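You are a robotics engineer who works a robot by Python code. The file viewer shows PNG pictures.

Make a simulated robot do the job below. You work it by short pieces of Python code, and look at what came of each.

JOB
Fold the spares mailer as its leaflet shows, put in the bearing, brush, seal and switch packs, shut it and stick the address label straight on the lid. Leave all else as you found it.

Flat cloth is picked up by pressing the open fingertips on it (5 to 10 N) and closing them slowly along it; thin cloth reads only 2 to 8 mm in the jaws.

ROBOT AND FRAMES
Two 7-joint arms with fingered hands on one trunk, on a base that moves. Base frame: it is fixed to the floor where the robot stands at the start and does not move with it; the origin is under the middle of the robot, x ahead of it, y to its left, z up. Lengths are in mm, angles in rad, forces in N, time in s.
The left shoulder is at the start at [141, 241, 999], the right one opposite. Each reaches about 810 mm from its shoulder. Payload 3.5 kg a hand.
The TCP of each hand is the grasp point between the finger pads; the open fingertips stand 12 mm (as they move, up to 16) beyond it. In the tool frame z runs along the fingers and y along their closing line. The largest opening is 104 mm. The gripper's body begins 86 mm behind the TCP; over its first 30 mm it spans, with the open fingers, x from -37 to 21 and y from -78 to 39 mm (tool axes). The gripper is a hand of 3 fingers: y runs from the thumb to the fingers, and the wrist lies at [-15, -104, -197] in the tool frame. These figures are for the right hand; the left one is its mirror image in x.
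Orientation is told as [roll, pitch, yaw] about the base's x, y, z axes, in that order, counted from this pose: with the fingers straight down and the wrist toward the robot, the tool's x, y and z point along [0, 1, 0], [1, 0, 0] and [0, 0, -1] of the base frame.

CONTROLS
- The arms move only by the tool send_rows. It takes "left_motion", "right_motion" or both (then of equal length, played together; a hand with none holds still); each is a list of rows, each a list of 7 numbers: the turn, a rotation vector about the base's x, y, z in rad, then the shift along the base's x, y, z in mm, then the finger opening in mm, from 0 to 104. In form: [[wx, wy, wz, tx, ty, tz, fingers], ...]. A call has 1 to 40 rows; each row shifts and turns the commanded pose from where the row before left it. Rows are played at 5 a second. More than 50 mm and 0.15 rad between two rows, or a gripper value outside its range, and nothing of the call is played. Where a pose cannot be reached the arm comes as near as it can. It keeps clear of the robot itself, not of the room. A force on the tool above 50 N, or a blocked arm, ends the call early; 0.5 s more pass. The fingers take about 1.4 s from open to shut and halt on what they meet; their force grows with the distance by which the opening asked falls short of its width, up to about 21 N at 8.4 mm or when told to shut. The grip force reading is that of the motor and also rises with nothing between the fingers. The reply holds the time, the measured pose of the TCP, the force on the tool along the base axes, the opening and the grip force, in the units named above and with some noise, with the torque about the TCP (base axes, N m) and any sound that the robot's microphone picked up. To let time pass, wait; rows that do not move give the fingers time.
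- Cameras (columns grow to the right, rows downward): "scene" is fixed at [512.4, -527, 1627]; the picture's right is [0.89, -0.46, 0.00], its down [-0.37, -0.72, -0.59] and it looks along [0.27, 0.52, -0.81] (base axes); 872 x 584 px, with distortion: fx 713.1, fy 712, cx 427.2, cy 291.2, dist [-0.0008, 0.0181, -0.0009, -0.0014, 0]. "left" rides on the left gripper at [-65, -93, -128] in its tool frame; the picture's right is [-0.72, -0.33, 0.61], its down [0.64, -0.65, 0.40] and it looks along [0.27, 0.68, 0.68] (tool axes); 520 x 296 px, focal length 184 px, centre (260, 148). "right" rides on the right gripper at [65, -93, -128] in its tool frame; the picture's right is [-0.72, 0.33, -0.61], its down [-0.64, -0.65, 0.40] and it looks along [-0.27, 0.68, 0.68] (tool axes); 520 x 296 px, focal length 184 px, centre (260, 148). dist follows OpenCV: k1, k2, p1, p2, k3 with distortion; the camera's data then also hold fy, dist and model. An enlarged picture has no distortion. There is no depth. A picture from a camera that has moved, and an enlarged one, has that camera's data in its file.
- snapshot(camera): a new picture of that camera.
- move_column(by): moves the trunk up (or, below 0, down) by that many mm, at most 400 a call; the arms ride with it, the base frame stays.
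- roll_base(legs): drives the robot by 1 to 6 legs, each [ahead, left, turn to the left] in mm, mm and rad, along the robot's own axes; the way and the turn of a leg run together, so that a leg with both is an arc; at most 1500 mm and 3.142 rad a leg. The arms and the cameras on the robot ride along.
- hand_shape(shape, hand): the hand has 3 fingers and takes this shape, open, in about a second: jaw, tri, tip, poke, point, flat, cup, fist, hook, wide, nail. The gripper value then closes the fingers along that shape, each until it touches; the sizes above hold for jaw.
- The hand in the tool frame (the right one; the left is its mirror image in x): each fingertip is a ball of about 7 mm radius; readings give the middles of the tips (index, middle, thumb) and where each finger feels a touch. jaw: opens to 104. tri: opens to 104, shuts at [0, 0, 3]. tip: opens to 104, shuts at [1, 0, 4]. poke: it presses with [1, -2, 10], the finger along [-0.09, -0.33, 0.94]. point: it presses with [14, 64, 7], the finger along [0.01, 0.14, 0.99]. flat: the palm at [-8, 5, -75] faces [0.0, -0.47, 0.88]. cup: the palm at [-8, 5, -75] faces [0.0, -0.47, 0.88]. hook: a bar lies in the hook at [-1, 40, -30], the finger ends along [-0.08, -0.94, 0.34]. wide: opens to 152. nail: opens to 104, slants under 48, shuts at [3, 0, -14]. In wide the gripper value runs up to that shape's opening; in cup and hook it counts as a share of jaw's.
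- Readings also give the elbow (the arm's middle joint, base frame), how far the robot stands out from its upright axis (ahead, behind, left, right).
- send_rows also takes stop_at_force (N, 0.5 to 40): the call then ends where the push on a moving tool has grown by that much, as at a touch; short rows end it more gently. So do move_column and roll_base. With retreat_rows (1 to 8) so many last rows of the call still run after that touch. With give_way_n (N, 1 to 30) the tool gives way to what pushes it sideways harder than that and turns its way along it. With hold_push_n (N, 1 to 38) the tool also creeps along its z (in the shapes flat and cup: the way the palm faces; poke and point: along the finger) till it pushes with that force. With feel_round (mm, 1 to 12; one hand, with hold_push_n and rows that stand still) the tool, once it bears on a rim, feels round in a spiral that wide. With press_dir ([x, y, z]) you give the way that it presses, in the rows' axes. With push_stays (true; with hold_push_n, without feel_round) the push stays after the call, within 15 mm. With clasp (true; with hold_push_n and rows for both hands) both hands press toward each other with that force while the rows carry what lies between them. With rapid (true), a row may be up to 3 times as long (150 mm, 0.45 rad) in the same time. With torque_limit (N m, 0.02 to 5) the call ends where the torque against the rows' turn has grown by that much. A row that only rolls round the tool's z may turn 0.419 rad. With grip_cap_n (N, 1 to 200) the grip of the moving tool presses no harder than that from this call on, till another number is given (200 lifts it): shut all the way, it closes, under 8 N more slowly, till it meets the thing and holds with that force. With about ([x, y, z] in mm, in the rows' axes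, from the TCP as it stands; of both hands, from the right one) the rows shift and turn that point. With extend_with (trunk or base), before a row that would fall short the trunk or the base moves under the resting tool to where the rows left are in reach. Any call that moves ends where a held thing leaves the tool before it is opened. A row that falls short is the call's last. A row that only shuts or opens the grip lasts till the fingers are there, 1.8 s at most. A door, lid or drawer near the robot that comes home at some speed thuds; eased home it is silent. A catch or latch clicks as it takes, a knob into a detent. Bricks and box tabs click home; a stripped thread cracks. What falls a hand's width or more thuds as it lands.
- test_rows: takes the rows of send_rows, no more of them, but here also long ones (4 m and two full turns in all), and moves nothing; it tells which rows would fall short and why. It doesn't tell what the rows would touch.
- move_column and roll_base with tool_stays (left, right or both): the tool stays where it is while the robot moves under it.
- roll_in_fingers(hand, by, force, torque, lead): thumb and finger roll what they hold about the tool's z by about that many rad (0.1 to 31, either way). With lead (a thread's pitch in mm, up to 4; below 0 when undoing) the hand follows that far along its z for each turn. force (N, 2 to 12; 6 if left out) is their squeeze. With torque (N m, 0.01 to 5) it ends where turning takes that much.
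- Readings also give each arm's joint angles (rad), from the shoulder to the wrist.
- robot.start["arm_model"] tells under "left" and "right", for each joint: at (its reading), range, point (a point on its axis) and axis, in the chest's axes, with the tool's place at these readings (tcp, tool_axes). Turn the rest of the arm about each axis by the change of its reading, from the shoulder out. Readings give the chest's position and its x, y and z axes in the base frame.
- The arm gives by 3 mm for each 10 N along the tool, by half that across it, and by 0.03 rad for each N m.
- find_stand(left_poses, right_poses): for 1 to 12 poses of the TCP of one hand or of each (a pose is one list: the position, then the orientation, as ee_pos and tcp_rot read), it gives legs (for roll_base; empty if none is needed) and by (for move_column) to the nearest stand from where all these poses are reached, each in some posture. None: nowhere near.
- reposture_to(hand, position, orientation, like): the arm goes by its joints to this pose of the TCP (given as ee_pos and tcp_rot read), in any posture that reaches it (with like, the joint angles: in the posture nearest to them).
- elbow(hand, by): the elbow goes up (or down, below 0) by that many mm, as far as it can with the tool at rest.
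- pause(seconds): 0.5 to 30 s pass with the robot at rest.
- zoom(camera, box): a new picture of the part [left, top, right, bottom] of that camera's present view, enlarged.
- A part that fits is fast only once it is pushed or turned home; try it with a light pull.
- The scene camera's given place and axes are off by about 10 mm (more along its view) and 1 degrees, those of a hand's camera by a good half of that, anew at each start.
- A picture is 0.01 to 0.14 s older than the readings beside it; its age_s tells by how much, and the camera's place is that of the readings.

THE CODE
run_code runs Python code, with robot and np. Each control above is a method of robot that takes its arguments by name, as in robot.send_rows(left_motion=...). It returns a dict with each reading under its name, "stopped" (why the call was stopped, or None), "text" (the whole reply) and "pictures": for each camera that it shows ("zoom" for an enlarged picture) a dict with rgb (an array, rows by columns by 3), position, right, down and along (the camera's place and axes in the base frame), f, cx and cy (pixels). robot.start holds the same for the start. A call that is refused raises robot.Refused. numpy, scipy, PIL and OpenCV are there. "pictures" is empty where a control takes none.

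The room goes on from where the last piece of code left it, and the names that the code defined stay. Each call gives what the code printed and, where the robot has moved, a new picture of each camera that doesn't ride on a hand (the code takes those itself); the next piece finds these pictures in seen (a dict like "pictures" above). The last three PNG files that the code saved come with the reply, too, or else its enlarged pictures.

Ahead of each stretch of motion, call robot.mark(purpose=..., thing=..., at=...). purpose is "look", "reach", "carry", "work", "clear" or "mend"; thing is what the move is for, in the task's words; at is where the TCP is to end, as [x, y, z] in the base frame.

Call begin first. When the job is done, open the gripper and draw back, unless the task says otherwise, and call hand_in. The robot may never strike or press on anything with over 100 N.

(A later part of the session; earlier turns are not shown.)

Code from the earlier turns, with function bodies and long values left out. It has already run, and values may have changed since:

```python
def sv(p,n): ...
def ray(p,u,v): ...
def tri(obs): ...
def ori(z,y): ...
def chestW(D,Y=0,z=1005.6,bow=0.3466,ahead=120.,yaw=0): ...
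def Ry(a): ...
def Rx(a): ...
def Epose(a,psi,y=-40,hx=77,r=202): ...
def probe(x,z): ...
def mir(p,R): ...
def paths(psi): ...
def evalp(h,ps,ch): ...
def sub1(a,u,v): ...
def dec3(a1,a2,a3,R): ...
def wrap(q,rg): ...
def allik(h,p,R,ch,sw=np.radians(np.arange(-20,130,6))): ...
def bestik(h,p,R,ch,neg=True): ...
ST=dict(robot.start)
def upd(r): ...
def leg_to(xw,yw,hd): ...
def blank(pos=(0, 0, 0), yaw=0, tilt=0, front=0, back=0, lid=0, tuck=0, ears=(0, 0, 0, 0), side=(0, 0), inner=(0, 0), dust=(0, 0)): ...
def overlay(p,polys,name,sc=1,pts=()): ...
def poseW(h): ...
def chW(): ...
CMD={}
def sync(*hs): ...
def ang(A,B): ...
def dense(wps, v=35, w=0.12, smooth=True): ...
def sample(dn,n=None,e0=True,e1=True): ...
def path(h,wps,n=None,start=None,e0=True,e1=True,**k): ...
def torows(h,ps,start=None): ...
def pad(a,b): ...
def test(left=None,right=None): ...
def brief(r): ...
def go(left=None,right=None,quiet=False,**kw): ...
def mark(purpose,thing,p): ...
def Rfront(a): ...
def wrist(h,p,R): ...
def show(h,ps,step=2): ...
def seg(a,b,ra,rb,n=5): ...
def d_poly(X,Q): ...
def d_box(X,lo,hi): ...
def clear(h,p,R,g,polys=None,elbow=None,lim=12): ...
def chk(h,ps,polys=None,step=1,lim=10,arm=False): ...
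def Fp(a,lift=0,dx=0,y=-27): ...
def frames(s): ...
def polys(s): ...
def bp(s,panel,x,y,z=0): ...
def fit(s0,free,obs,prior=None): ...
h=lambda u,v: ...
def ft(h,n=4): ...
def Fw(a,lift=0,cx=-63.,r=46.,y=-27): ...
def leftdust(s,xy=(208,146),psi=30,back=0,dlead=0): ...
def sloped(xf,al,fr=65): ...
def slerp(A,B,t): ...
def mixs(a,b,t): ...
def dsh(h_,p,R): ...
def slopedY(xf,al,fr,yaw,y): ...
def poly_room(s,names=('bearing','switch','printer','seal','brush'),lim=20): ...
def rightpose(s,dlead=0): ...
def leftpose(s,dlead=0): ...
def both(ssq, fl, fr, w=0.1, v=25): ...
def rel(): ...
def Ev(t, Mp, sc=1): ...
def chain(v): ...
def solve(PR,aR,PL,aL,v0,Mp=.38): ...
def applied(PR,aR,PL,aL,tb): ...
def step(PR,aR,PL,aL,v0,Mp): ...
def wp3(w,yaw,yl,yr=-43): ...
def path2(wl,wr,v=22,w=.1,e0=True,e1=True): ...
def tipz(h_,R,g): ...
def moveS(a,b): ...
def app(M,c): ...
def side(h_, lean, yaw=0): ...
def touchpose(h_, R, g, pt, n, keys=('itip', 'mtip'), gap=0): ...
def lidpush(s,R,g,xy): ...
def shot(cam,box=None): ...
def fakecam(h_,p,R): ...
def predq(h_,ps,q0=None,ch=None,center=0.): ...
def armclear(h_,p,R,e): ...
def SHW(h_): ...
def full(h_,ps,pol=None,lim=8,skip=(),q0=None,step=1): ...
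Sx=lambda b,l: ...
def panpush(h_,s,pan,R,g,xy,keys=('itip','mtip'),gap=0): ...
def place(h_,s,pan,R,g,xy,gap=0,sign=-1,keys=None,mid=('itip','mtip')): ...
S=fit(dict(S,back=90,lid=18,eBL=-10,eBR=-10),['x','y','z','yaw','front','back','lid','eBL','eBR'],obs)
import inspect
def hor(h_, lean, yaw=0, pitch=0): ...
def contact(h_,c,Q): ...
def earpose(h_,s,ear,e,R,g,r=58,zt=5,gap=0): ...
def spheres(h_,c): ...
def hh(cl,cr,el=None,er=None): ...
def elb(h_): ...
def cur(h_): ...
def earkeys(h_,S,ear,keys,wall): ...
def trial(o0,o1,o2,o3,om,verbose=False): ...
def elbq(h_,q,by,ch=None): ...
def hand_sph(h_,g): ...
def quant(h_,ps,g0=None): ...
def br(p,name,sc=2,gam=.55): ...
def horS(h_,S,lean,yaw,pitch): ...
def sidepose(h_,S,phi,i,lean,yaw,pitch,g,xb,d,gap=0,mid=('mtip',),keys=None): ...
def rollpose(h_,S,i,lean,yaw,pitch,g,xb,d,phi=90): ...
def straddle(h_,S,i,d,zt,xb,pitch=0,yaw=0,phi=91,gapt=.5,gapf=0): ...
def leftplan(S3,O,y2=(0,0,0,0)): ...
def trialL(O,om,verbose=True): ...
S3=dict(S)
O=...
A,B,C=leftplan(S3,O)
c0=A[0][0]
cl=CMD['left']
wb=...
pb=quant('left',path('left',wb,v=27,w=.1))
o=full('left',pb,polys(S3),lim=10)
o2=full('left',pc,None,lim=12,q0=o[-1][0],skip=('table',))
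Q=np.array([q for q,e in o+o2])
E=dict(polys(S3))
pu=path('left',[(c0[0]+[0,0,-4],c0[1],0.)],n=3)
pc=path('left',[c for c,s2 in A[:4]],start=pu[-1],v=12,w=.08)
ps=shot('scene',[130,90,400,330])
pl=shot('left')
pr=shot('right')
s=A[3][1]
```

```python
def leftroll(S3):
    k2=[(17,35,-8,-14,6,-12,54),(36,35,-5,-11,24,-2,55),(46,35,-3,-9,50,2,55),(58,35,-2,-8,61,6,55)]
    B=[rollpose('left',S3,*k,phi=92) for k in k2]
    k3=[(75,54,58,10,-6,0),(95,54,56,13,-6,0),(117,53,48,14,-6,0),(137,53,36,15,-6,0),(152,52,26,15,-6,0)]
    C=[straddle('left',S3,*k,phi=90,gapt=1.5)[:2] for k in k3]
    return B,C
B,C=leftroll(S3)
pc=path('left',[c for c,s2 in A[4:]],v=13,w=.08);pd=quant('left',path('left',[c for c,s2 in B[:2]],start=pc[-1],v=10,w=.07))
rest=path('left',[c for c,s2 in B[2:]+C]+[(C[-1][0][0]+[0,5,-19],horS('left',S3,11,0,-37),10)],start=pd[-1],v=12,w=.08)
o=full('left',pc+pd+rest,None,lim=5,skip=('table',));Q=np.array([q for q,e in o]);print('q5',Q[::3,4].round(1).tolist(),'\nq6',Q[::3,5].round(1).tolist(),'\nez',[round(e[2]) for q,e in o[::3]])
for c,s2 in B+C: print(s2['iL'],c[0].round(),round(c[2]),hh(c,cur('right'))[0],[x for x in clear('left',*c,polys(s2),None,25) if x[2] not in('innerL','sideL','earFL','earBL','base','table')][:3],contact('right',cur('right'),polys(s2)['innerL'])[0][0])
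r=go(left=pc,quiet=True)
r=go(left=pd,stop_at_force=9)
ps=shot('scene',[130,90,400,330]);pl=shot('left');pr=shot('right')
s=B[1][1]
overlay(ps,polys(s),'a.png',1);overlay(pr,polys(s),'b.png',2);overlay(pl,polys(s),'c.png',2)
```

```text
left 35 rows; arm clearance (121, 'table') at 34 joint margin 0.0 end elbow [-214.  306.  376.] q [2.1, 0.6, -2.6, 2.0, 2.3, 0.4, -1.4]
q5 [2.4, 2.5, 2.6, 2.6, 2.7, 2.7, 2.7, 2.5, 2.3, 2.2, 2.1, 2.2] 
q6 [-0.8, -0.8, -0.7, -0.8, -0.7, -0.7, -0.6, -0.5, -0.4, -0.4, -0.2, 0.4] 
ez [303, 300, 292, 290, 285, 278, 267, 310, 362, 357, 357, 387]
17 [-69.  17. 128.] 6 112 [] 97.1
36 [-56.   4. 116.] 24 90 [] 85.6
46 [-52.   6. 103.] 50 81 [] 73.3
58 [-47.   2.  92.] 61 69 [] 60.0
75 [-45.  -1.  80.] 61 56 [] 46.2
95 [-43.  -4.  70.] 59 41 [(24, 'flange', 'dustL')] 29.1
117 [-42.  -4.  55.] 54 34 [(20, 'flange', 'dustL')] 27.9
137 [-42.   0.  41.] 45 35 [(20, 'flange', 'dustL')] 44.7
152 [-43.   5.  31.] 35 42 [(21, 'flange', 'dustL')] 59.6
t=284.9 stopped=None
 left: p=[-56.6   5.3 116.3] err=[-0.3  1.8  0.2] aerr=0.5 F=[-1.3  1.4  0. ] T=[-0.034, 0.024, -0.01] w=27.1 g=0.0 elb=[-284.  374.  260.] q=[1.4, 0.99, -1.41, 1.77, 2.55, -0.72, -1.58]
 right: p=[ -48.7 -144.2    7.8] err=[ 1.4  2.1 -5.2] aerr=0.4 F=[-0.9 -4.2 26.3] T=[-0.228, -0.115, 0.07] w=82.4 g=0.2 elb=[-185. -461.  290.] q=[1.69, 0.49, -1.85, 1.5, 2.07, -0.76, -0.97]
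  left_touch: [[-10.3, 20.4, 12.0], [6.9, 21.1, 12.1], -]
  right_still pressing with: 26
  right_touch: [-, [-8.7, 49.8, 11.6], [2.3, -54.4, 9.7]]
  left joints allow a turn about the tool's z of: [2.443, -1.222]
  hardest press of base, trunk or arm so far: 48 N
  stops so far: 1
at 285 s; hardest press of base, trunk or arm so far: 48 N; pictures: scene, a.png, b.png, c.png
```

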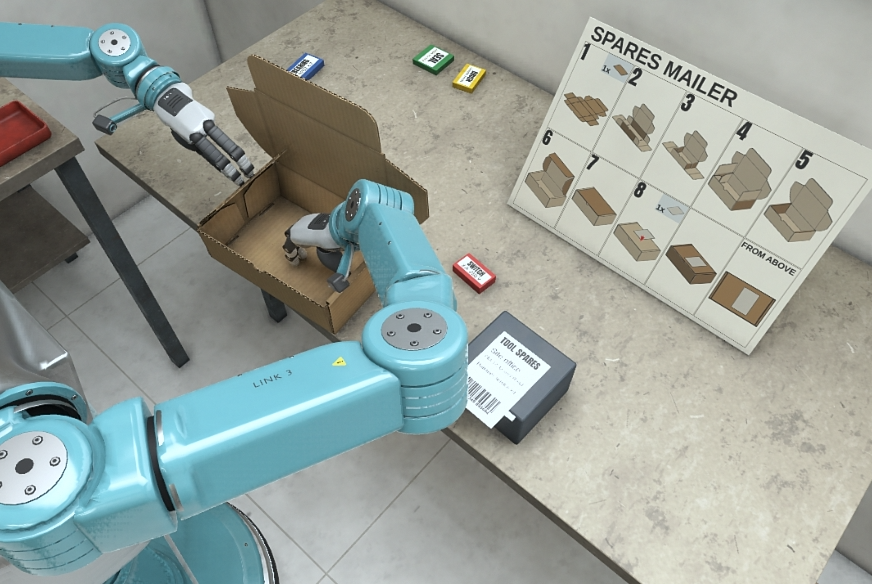

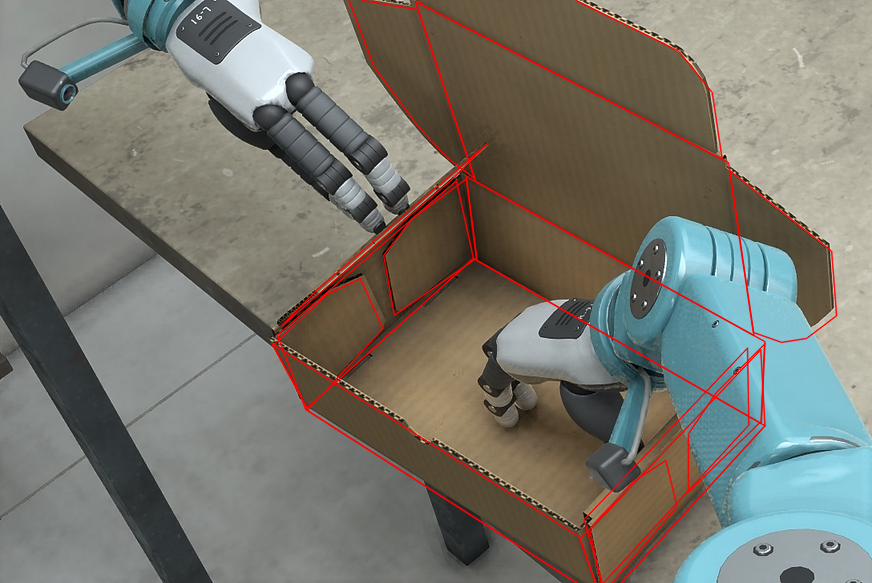

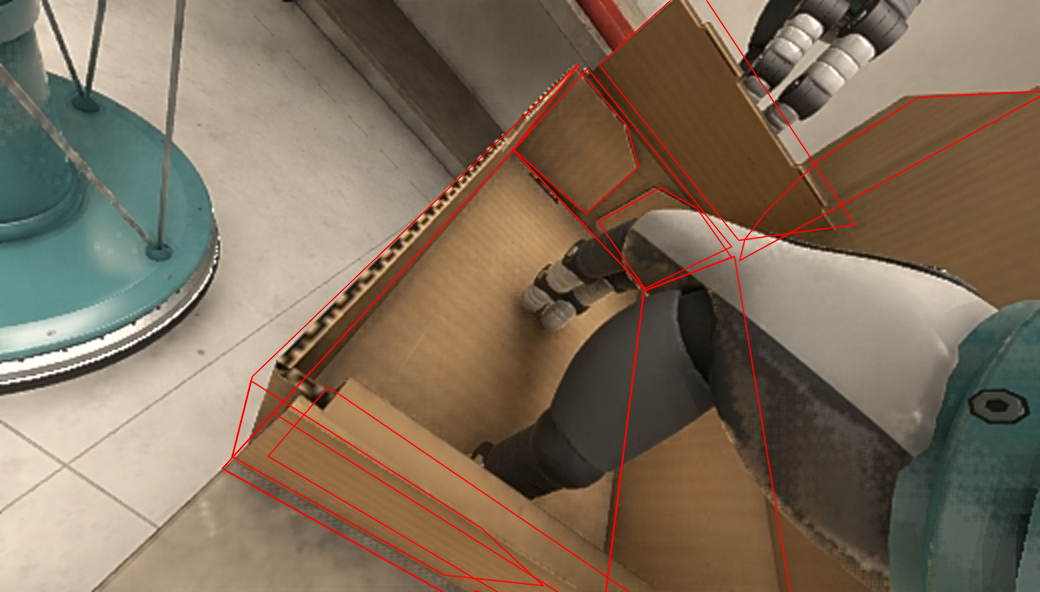

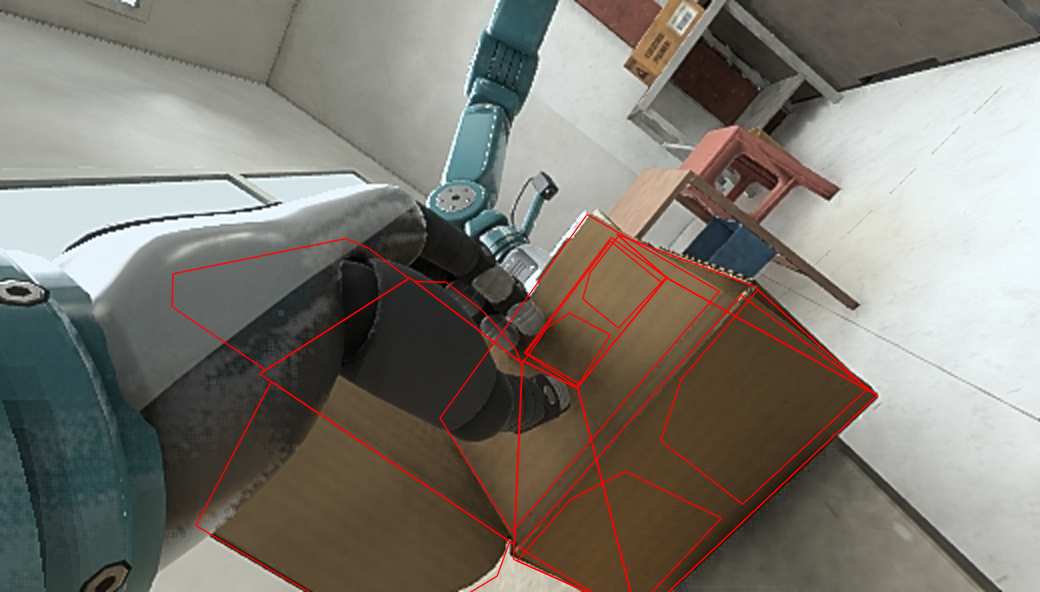

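```python
CMD['left']=(CMD['left'][0]+[0,1,0],CMD['left'][1],CMD['left'][2])
pe=quant('left',path('left',[c for c,s2 in B[2:]+C[:2]],v=9,w=.06))
mark('work','left inner wall of the mailer',C[-1][0][0])
r=go(left=pe)
ps=shot('scene',[130,90,400,330]);pl=shot('left');pr=shot('right')
s=C[1][1]
overlay(ps,polys(s),'a.png',1);overlay(pr,polys(s),'b.png',2);overlay(pl,polys(s),'c.png',2)
```

```text
t=287.6 stopped=None
 left: p=[-42.7  -4.8  70.6] err=[-0.  -0.3  0.7] aerr=0.4 F=[-0.8  0.7  1.1] T=[-0.082, 0.011, -0.01] w=58.7 g=0.4 elb=[-248.  353.  287.] q=[1.61, 0.88, -1.66, 1.77, 2.15, -0.6, -1.06]
 right: p=[ -48.  -144.3    7. ] err=[ 2.1  2.  -6. ] aerr=0.5 F=[-0.4 -3.5 24.2] T=[-0.312, -0.082, 0.09] w=80.4 g=0.0 elb=[-182. -458.  294.] q=[1.69, 0.49, -1.85, 1.5, 2.07, -0.76, -0.97]
  left_touch: [[-10.2, 39.3, 12.1], -, [0.0, -31.2, 4.6]]
  right_still pressing with: 26
  right_touch: [-, [-8.2, 50.2, 12.6], [0.6, -55.4, 10.5]]
  left joints allow a turn about the tool's z of: [2.618, -0.175]
  hardest press of base, trunk or arm so far: 48 N
  stops so far: 1
at 288 s; hardest press of base, trunk or arm so far: 48 N; pictures: scene, a.png, b.png, c.png
```

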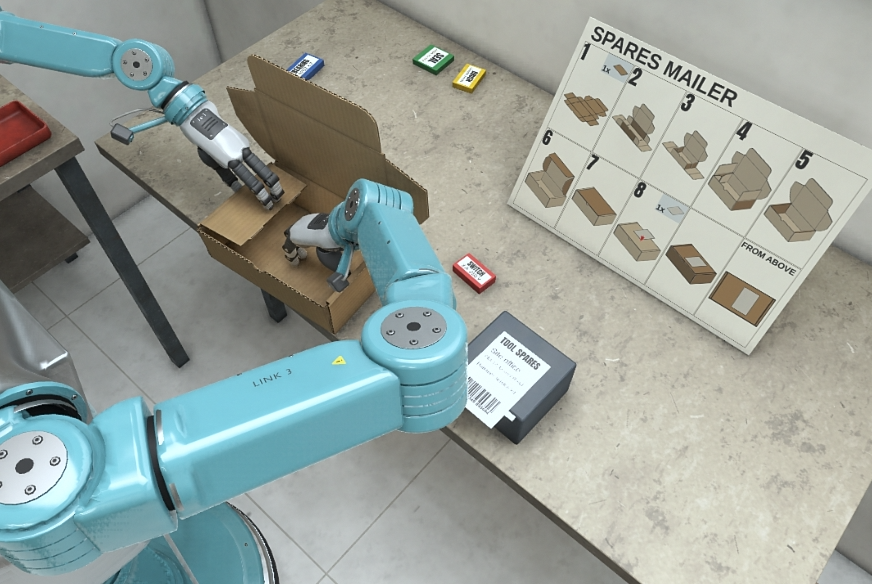

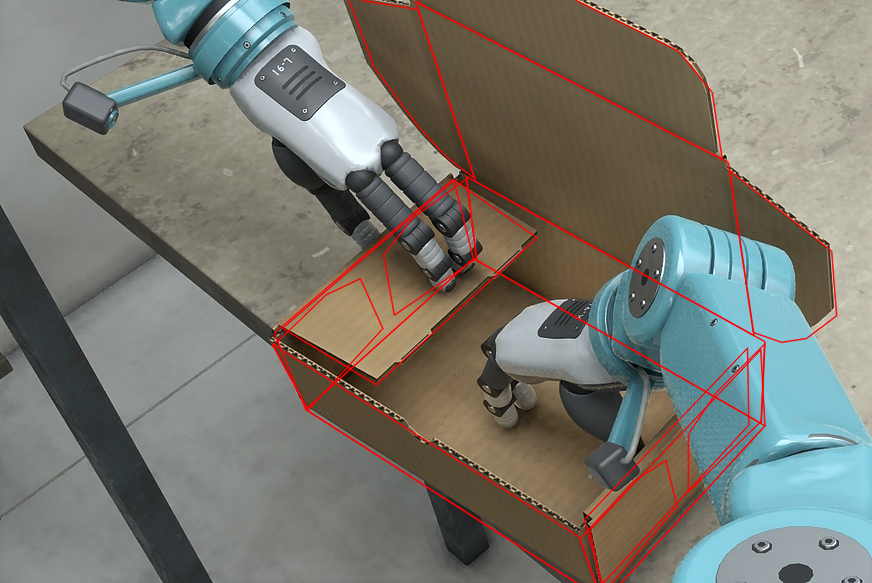

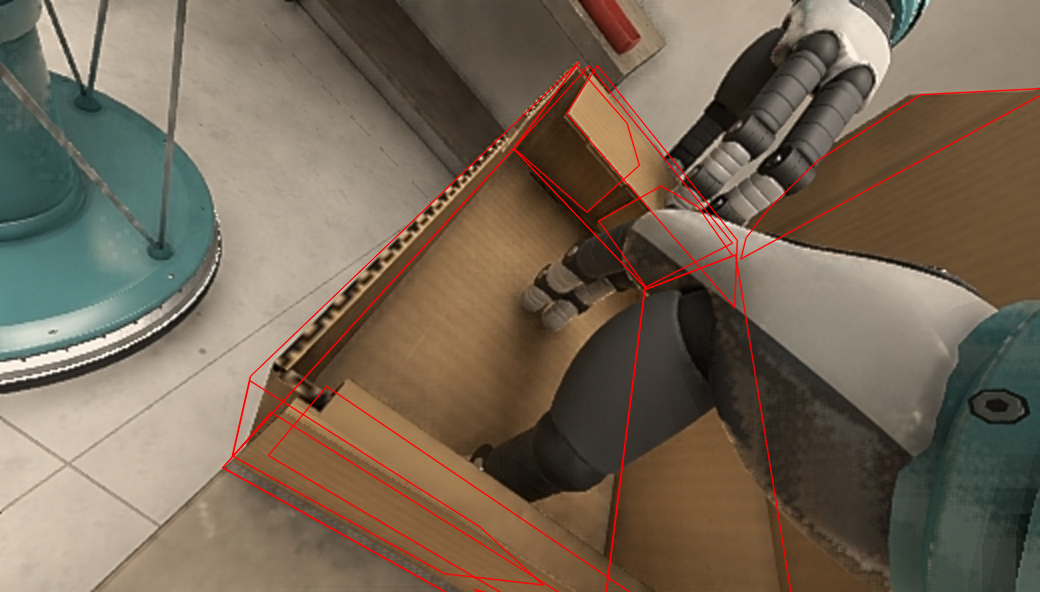

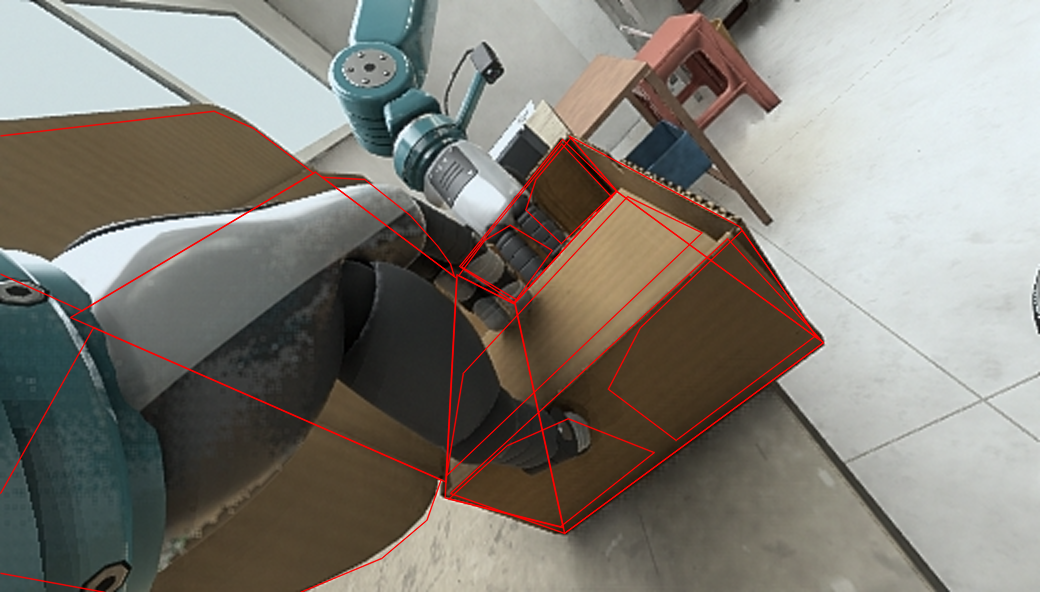

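```python
k3=[(117,53,48,16,-9,0),(137,53,36,19,-14,0),(152,52,26,21,-20,0),(166,51,21,23,-26,0)]
C2=[straddle('left',S3,*k,phi=90,gapt=1.5) for k in k3]
for c,s2,l in C2: print(c[0].round(1),round(l),round(c[2]),[x for x in clear('left',*c,polys(s2),None,12) if x[2] not in('innerL','sideL','earFL','earBL')][:3],contact('left',c,polys(s2)['sideL'])[0])
pe=quant('left',path('left',[c for c,s2,l in C2],v=5,w=.05));print([round(c[2]) for c in pe])
o=full('left',pe,None,lim=5,skip=('table',));print(test(left=pe))
r=go(left=pe,stop_at_force=10)
ps=shot('scene',[130,90,400,330]);pl=shot('left');pr=shot('right')
s=C2[-1][1]
overlay(ps,polys(s),'a.png',1);overlay(pr,polys(s),'b.png',2);overlay(pl,polys(s),'c.png',2)
```

```text
[-40.4  -3.6  55.3] 7 54 [] (1.5, 'ttip', [-43.0, 30.0, 48.0])
[-38.4   0.4  40.3] 3 45 [] (1.5, 'ttip', [-40.0, 30.0, 36.0])
[-37.1   5.7  30.1] 3 35 [] (1.5, 'ttip', [-38.0, 31.0, 26.0])
[-36.2  11.3  24.1] 2 24 [] (1.5, 'ttip', [-37.0, 31.0, 21.0])
[59, 59, 59, 55, 55, 50, 50, 44, 40, 36, 31, 27, 27]
left 13 rows; arm clearance (161, 'table') at 12 joint margin 0.51 end elbow [-240.  345.  306.] q [1.7, 0.8, -1.9, 2.0, 1.0, -0.5, -0.2]
every row is in reach
left fingertips at the last pose, as now bent (base frame): [[616.0, 198.0, 805.0], [630.0, 205.0, 813.0], [587.0, 268.0, 807.0]]
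t=290.3 stopped=stopped in row 11 (left hand): the force on the tool changed by as much as was asked; the commanded pose now lies on the row's line, as far along as the tool got
 left: p=[-39.1   9.1  35.6] err=[-2.9 -2.2 11.5] aerr=8.7 F=[-2.2 13.   4.4] T=[0.069, -0.016, 0.02] w=28.0 g=20.8 elb=[-227.  332.  337.] q=[1.88, 0.78, -2.06, 1.9, 1.5, -0.42, -0.45]
 right: p=[ -48.  -143.9    7.3] err=[ 2.1  2.4 -5.7] aerr=0.6 F=[ 0.  -3.2 25.9] T=[-0.354, -0.054, 0.08] w=83.4 g=0.1 elb=[-182. -458.  294.] q=[1.69, 0.49, -1.85, 1.5, 2.07, -0.76, -0.97]
  left_touch: [[-5.3, 9.4, 3.1], -, [0.3, -15.3, 2.0]]
  right_still pressing with: 26
  right_touch: [-, [-7.7, 48.5, 11.9], [1.0, -54.1, 9.2]]
  left joints allow a turn about the tool's z of: [0.0, 0.0]
  hardest press of base, trunk or arm so far: 48 N
  stops so far: 1
  stopped in row 11 (left hand): the force on the tool changed by as much as was asked; the commanded pose now lies on the row's line, as far along as the tool got
at 291 s; hardest press of base, trunk or arm so far: 48 N; pictures: scene, a.png, b.png, c.png
```

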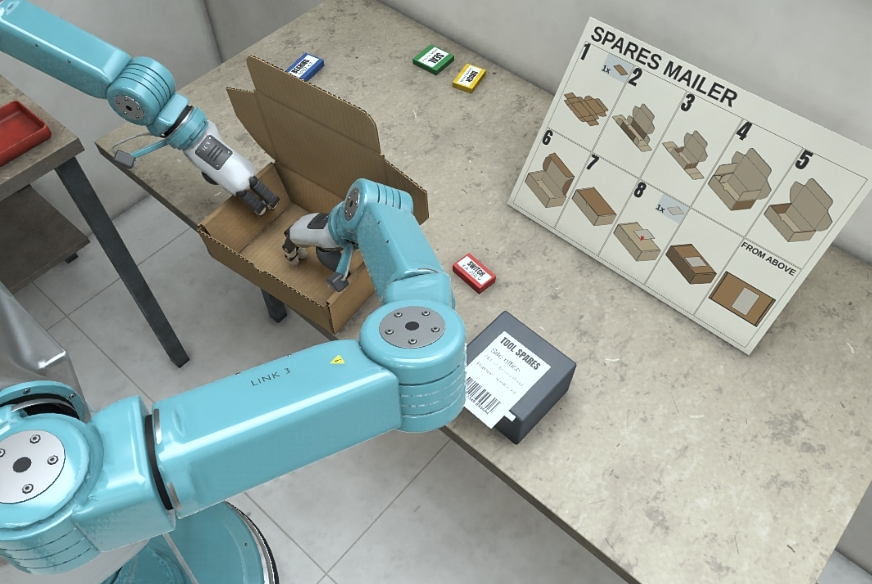

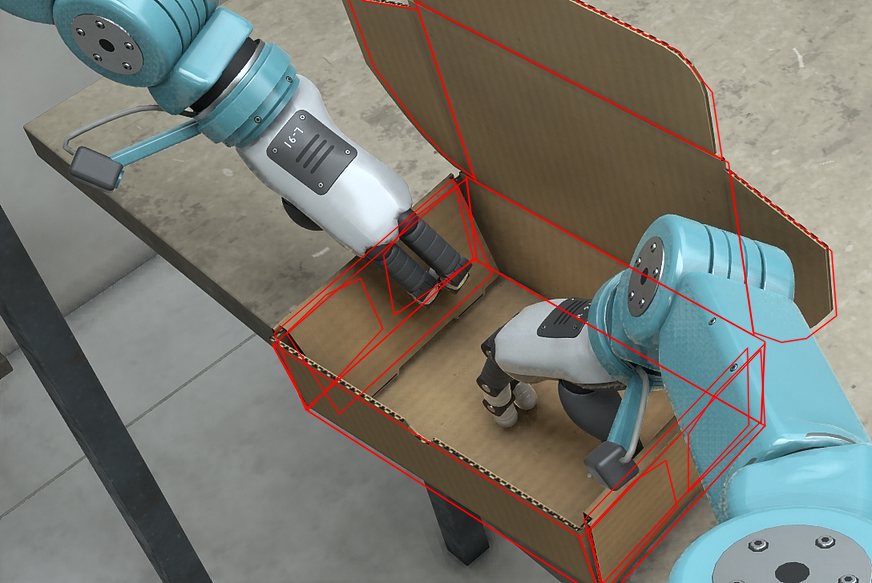

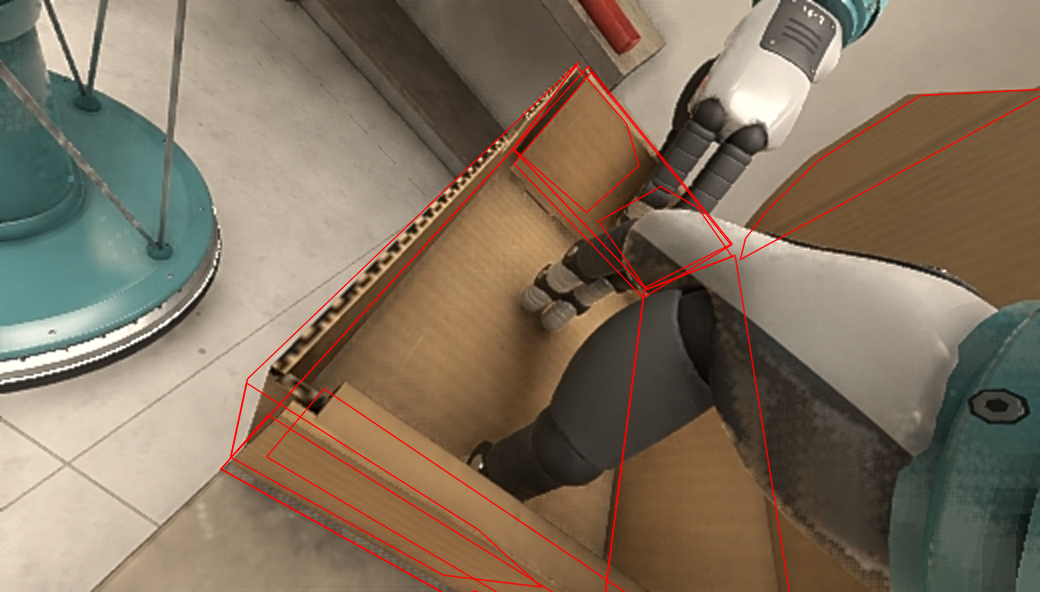

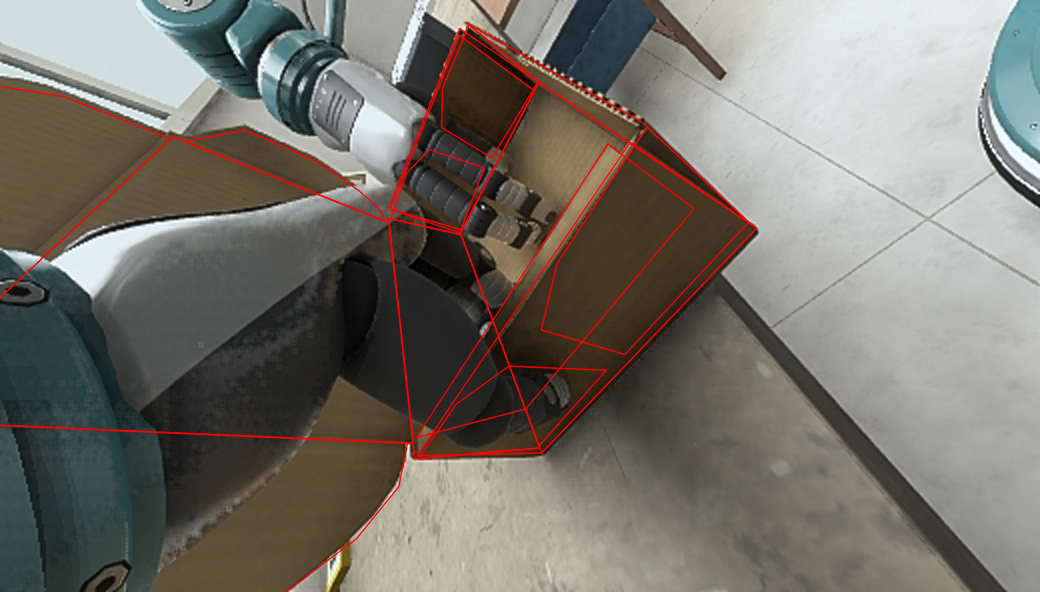

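```python
z1=shot('scene',[195,170,305,260]);z2=shot('right',[240,20,340,130]);z3=shot('left',[270,50,350,110])
br(z1,'a.png',1,.7);br(z2,'b.png',2,.6);br(z3,'c.png',2,.6)
print(ST['left_fingertips'],ST['left_width'])
```

```text
[[-5.3, 13.9, 0.9], [11.3, 15.8, 1.0], [0.2, -19.3, 2.1]] 28.0
at 291 s; hardest press of base, trunk or arm so far: 48 N; pictures: a.png, b.png, c.png
```

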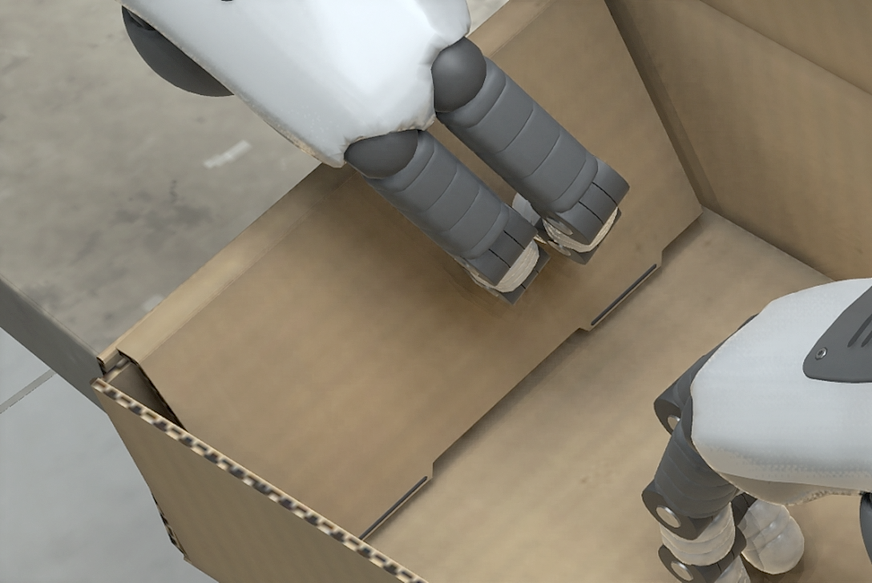

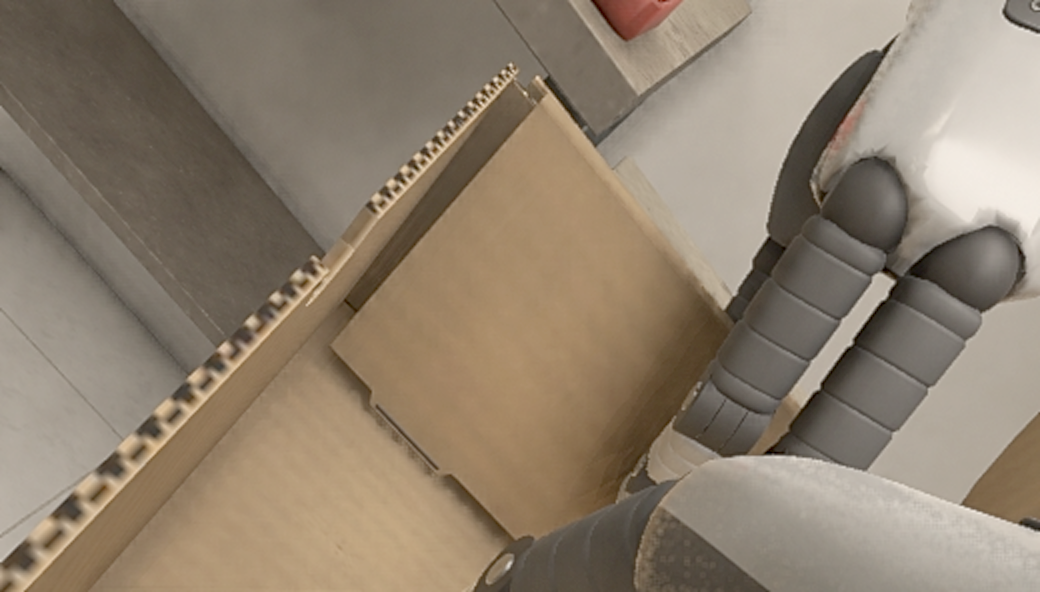

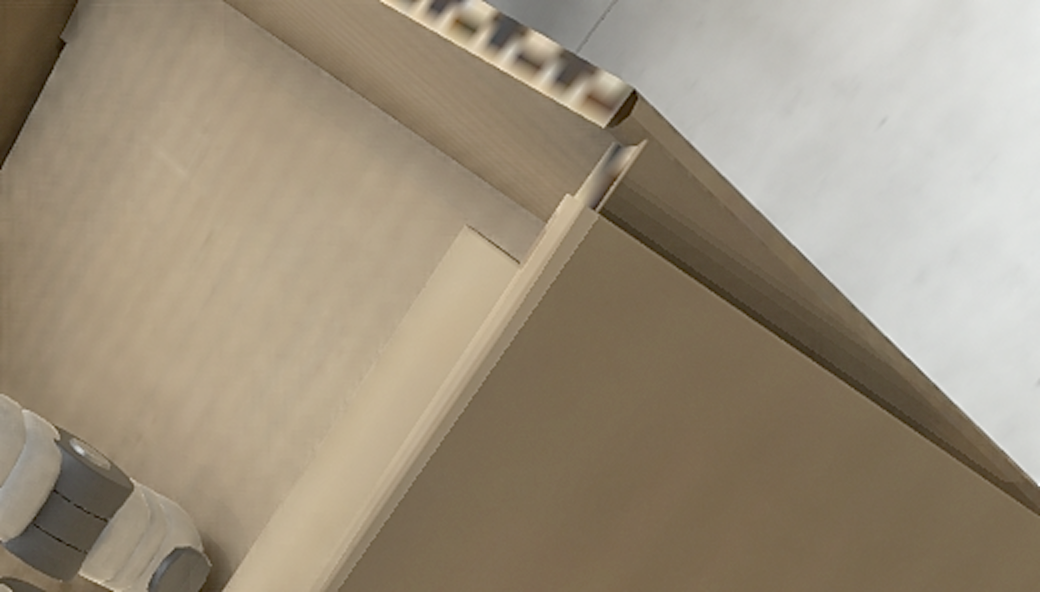

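```python
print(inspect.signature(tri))
def tri2(obs):
    A_=np.zeros((3,3));b_=np.zeros(3)
    for p,uv in obs:
        o,d=ray(p,*uv);M=np.eye(3)-np.outer(d,d);A_+=M;b_+=M@o
    X=np.linalg.solve(A_,b_);return X,[round(float(np.linalg.norm(np.cross(X-ray(p,*uv)[0],ray(p,*uv)[1]))),1) for p,uv in obs]
Fb=np.linalg.inv(frames(S3)['base'])
for nm,obs in[('tab back corner',[(z1,(432,480)),(z2,h(440,476))]),('tab root',[(z1,(434,463)),(z2,h(451,475))]),('inner top front',[(z1,(138,362)),(z2,h(540,100))]),('outer top front',[(z1,(100,356)),(z2,h(537,76)),(z3,h(583,204))]),('front wall top corner',[(z1,(92,383)),(z2,h(514,64)),(z3,h(624,108))])]:
    X,e=tri2(obs);print(nm,(Fb@np.append(X,1))[:3].round(1),e)
```

```text
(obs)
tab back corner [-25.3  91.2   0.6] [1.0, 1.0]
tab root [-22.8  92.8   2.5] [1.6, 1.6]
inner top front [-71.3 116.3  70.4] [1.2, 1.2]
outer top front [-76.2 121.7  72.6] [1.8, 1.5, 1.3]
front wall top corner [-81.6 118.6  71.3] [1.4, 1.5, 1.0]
at 291 s; hardest press of base, trunk or arm so far: 48 N; pictures: none, as the robot has not moved
```

```python
p,R=poseW('left');CMD['left']=(p+[0,-1.5,-1.5],R,31.)
def bw(x,y,z): q=bp(S3,'base',x,y);q[2]=z;return q
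w=[(bw(17,107.5,34),R,37.),(bw(21,106.5,17),horS('left',S3,4,0,-27),37.)]
pe=path('left',w,v=7,w=.06);pe=[(a_,b_,37.) for a_,b_,c_ in pe]
r=go(left=pe,stop_at_force=12)
print(ST['left_fingertips'])
z1=shot('scene',[195,170,305,260]);z2=shot('right',[240,20,340,130])
br(z1,'a.png',1,.7);br(z2,'b.png',2,.6)
```

```text
t=293.9 stopped=None
 left: p=[-33.    4.1  20.4] err=[ 1.  -2.5  3.4] aerr=0.4 F=[-0.1  3.   3.5] T=[0.026, -0.043, 0.02] w=38.2 g=1.9 elb=[-236.  344.  310.] q=[1.74, 0.82, -1.98, 1.97, 0.96, -0.39, -0.14]
 right: p=[ -47.8 -144.8    7.2] err=[ 2.3  1.5 -5.8] aerr=0.6 F=[-0.3 -3.5 26.1] T=[-0.239, -0.089, 0.08] w=80.9 g=0.0 elb=[-182. -458.  294.] q=[1.69, 0.49, -1.85, 1.5, 2.07, -0.76, -0.97]
  left_touch: [[-7.7, 23.1, 6.9], -, [0.4, -20.3, 3.9]]
  right_still pressing with: 26
  right_touch: [-, [-8.3, 49.8, 11.1], [1.5, -53.8, 9.8]]
  left joints allow a turn about the tool's z of: [0.175, -2.967]
  hardest press of base, trunk or arm so far: 48 N
  stops so far: 1
[[-6.1, 28.3, 4.1], [10.2, 23.6, 3.5], [-0.3, -28.1, 2.6]]
at 294 s; hardest press of base, trunk or arm so far: 48 N; pictures: scene, a.png, b.png
```

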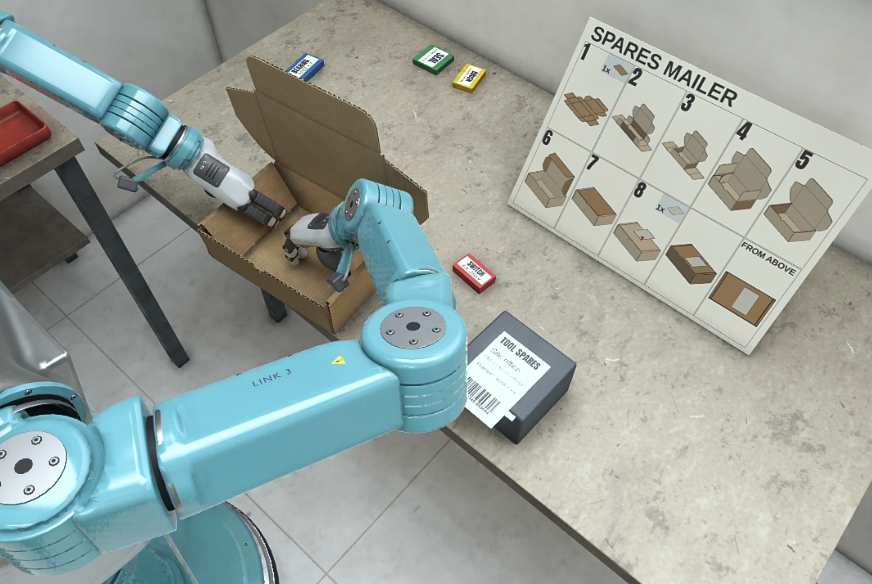

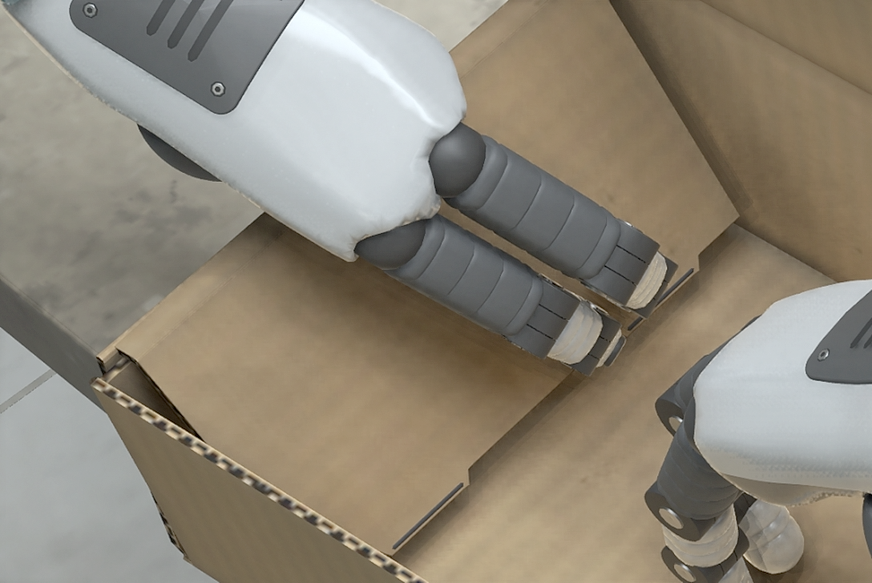

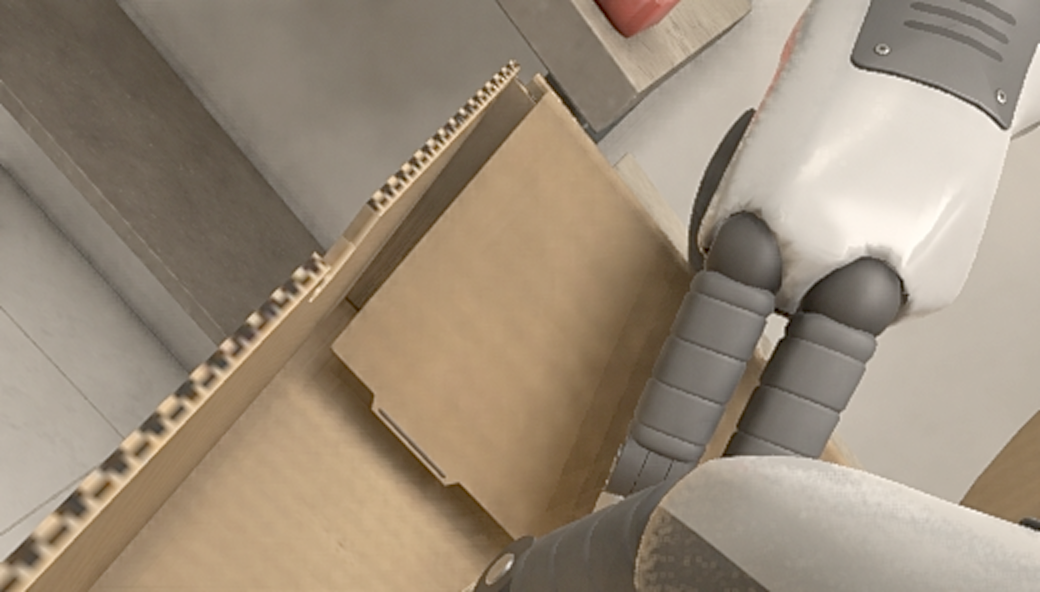

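```python
Rq=horS('left',S3,4,0,-27);c=CMD['left'];y0=106.5
pe=[(bw(21,y0+dy,z),Rq,g) for dy,z,g in[(2,15,33.),(4,14,29.),(6,14,25.),(8,14,21.),(10,14,17.),(11.5,14,13.),(13,14,9.),(14,14,0.),(14,14,0.)]]
r=go(left=pe)
print(ST['left_fingertips'])
z1=shot('scene',[195,170,305,260]);z2=shot('right',[240,20,340,130])
br(z1,'a.png',1,.7);br(z2,'b.png',2,.6)
```

```text
t=296.2 stopped=None
 left: p=[-34.   17.9  17.4] err=[ 1.6 -2.7  3.4] aerr=0.3 F=[3.1 3.4 0. ] T=[0.015, -0.017, -0.04] w=17.8 g=21.3 elb=[-241.  349.  307.] q=[1.75, 0.86, -2.01, 1.97, 0.98, -0.35, -0.18]
 right: p=[ -47.7 -144.6    7.5] err=[ 2.4  1.7 -5.5] aerr=0.5 F=[-1.3 -4.7 26.9] T=[-0.339, -0.071, 0.05] w=84.1 g=0.0 elb=[-182. -458.  294.] q=[1.69, 0.49, -1.85, 1.5, 2.07, -0.76, -0.97]
  left_touch: [[-5.5, 8.0, 1.9], [10.9, 7.1, 2.0], [-0.2, -6.8, 1.7]]
  right_still pressing with: 26
  right_touch: [-, [-8.0, 50.4, 12.2], [1.0, -53.9, 10.0]]
  left joints allow a turn about the tool's z of: [0.0, -2.967]
  hardest press of base, trunk or arm so far: 48 N
  stops so far: 1
[[-5.7, 12.4, 1.2], [11.2, 11.6, 2.5], [0.2, -12.3, 0.2]]
at 296 s; hardest press of base, trunk or arm so far: 48 N; pictures: scene, a.png, b.png
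```

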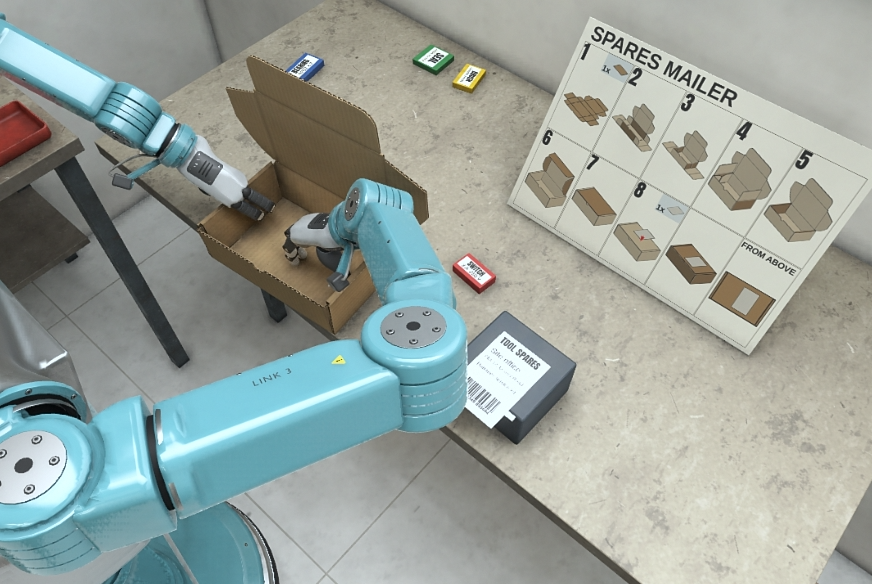

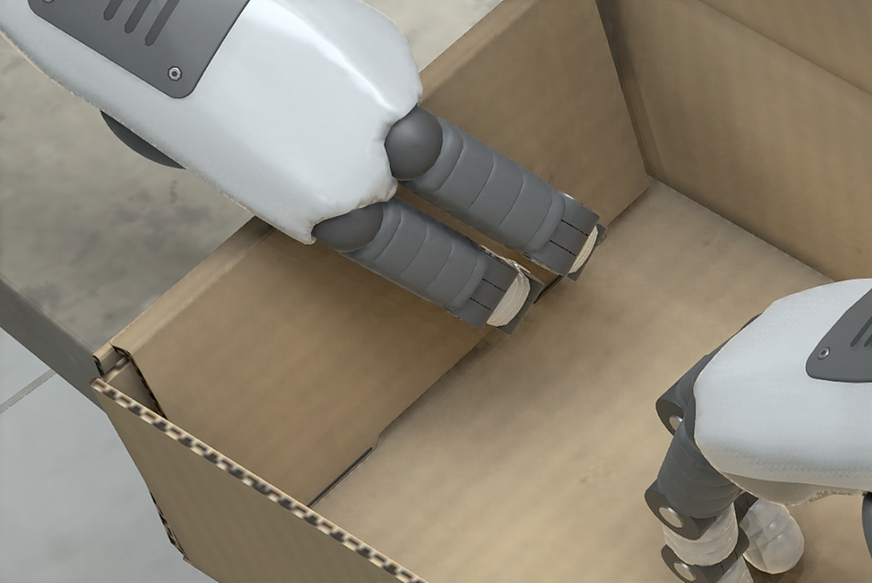

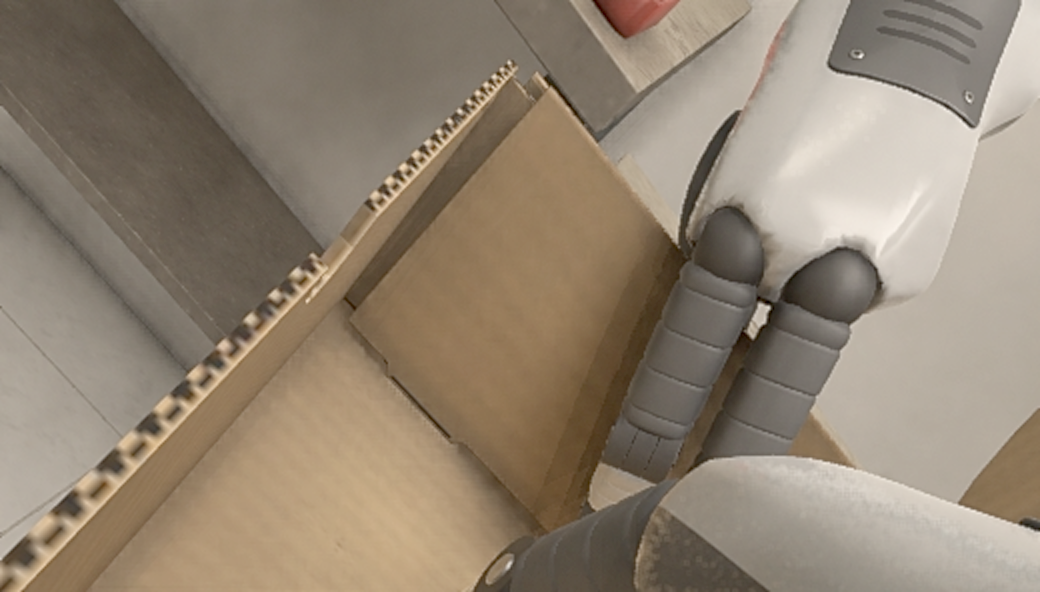

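```python
print(S3)
print(CMD)
pl=shot('left'); pr=shot('right'); ps=shot('scene',[330,130,690,370])
br(pl,'l.png',2,0.8); br(pr,'r.png',2,0.8); sv(ps,'s.png')
```

```text
{'x': np.float64(-43.622197743171796), 'y': np.float64(-101.47824809657708), 'z': -2.8, 'yaw': np.float64(6.098460595480658), 'tilt': 0, 'roll': 0, 'front': 85.5, 'back': 83.6, 'lid': np.float64(10.982639054750532), 'dL': 0, 'eBL': 87, 'eBR': 90, 'eFL': 87, 'eFR': 90, 'sR': 90, 'iR': 180}
{'left': (array([-35.5,  20.6,  14. ]), array([[ 0.9,  0.1,  0.5],
       [ 0.1, -1. , -0. ],
       [ 0.5,  0.1, -0.9]]), 0.0), 'right': (array([ -50.1, -146.3,   13. ]), array([[-1. , -0.1, -0. ],
       [-0.1,  1. ,  0. ],
       [ 0. ,  0. , -1. ]]), 84.0)}
at 297 s; hardest press of base, trunk or arm so far: 48 N; pictures: l.png, r.png, s.png
```

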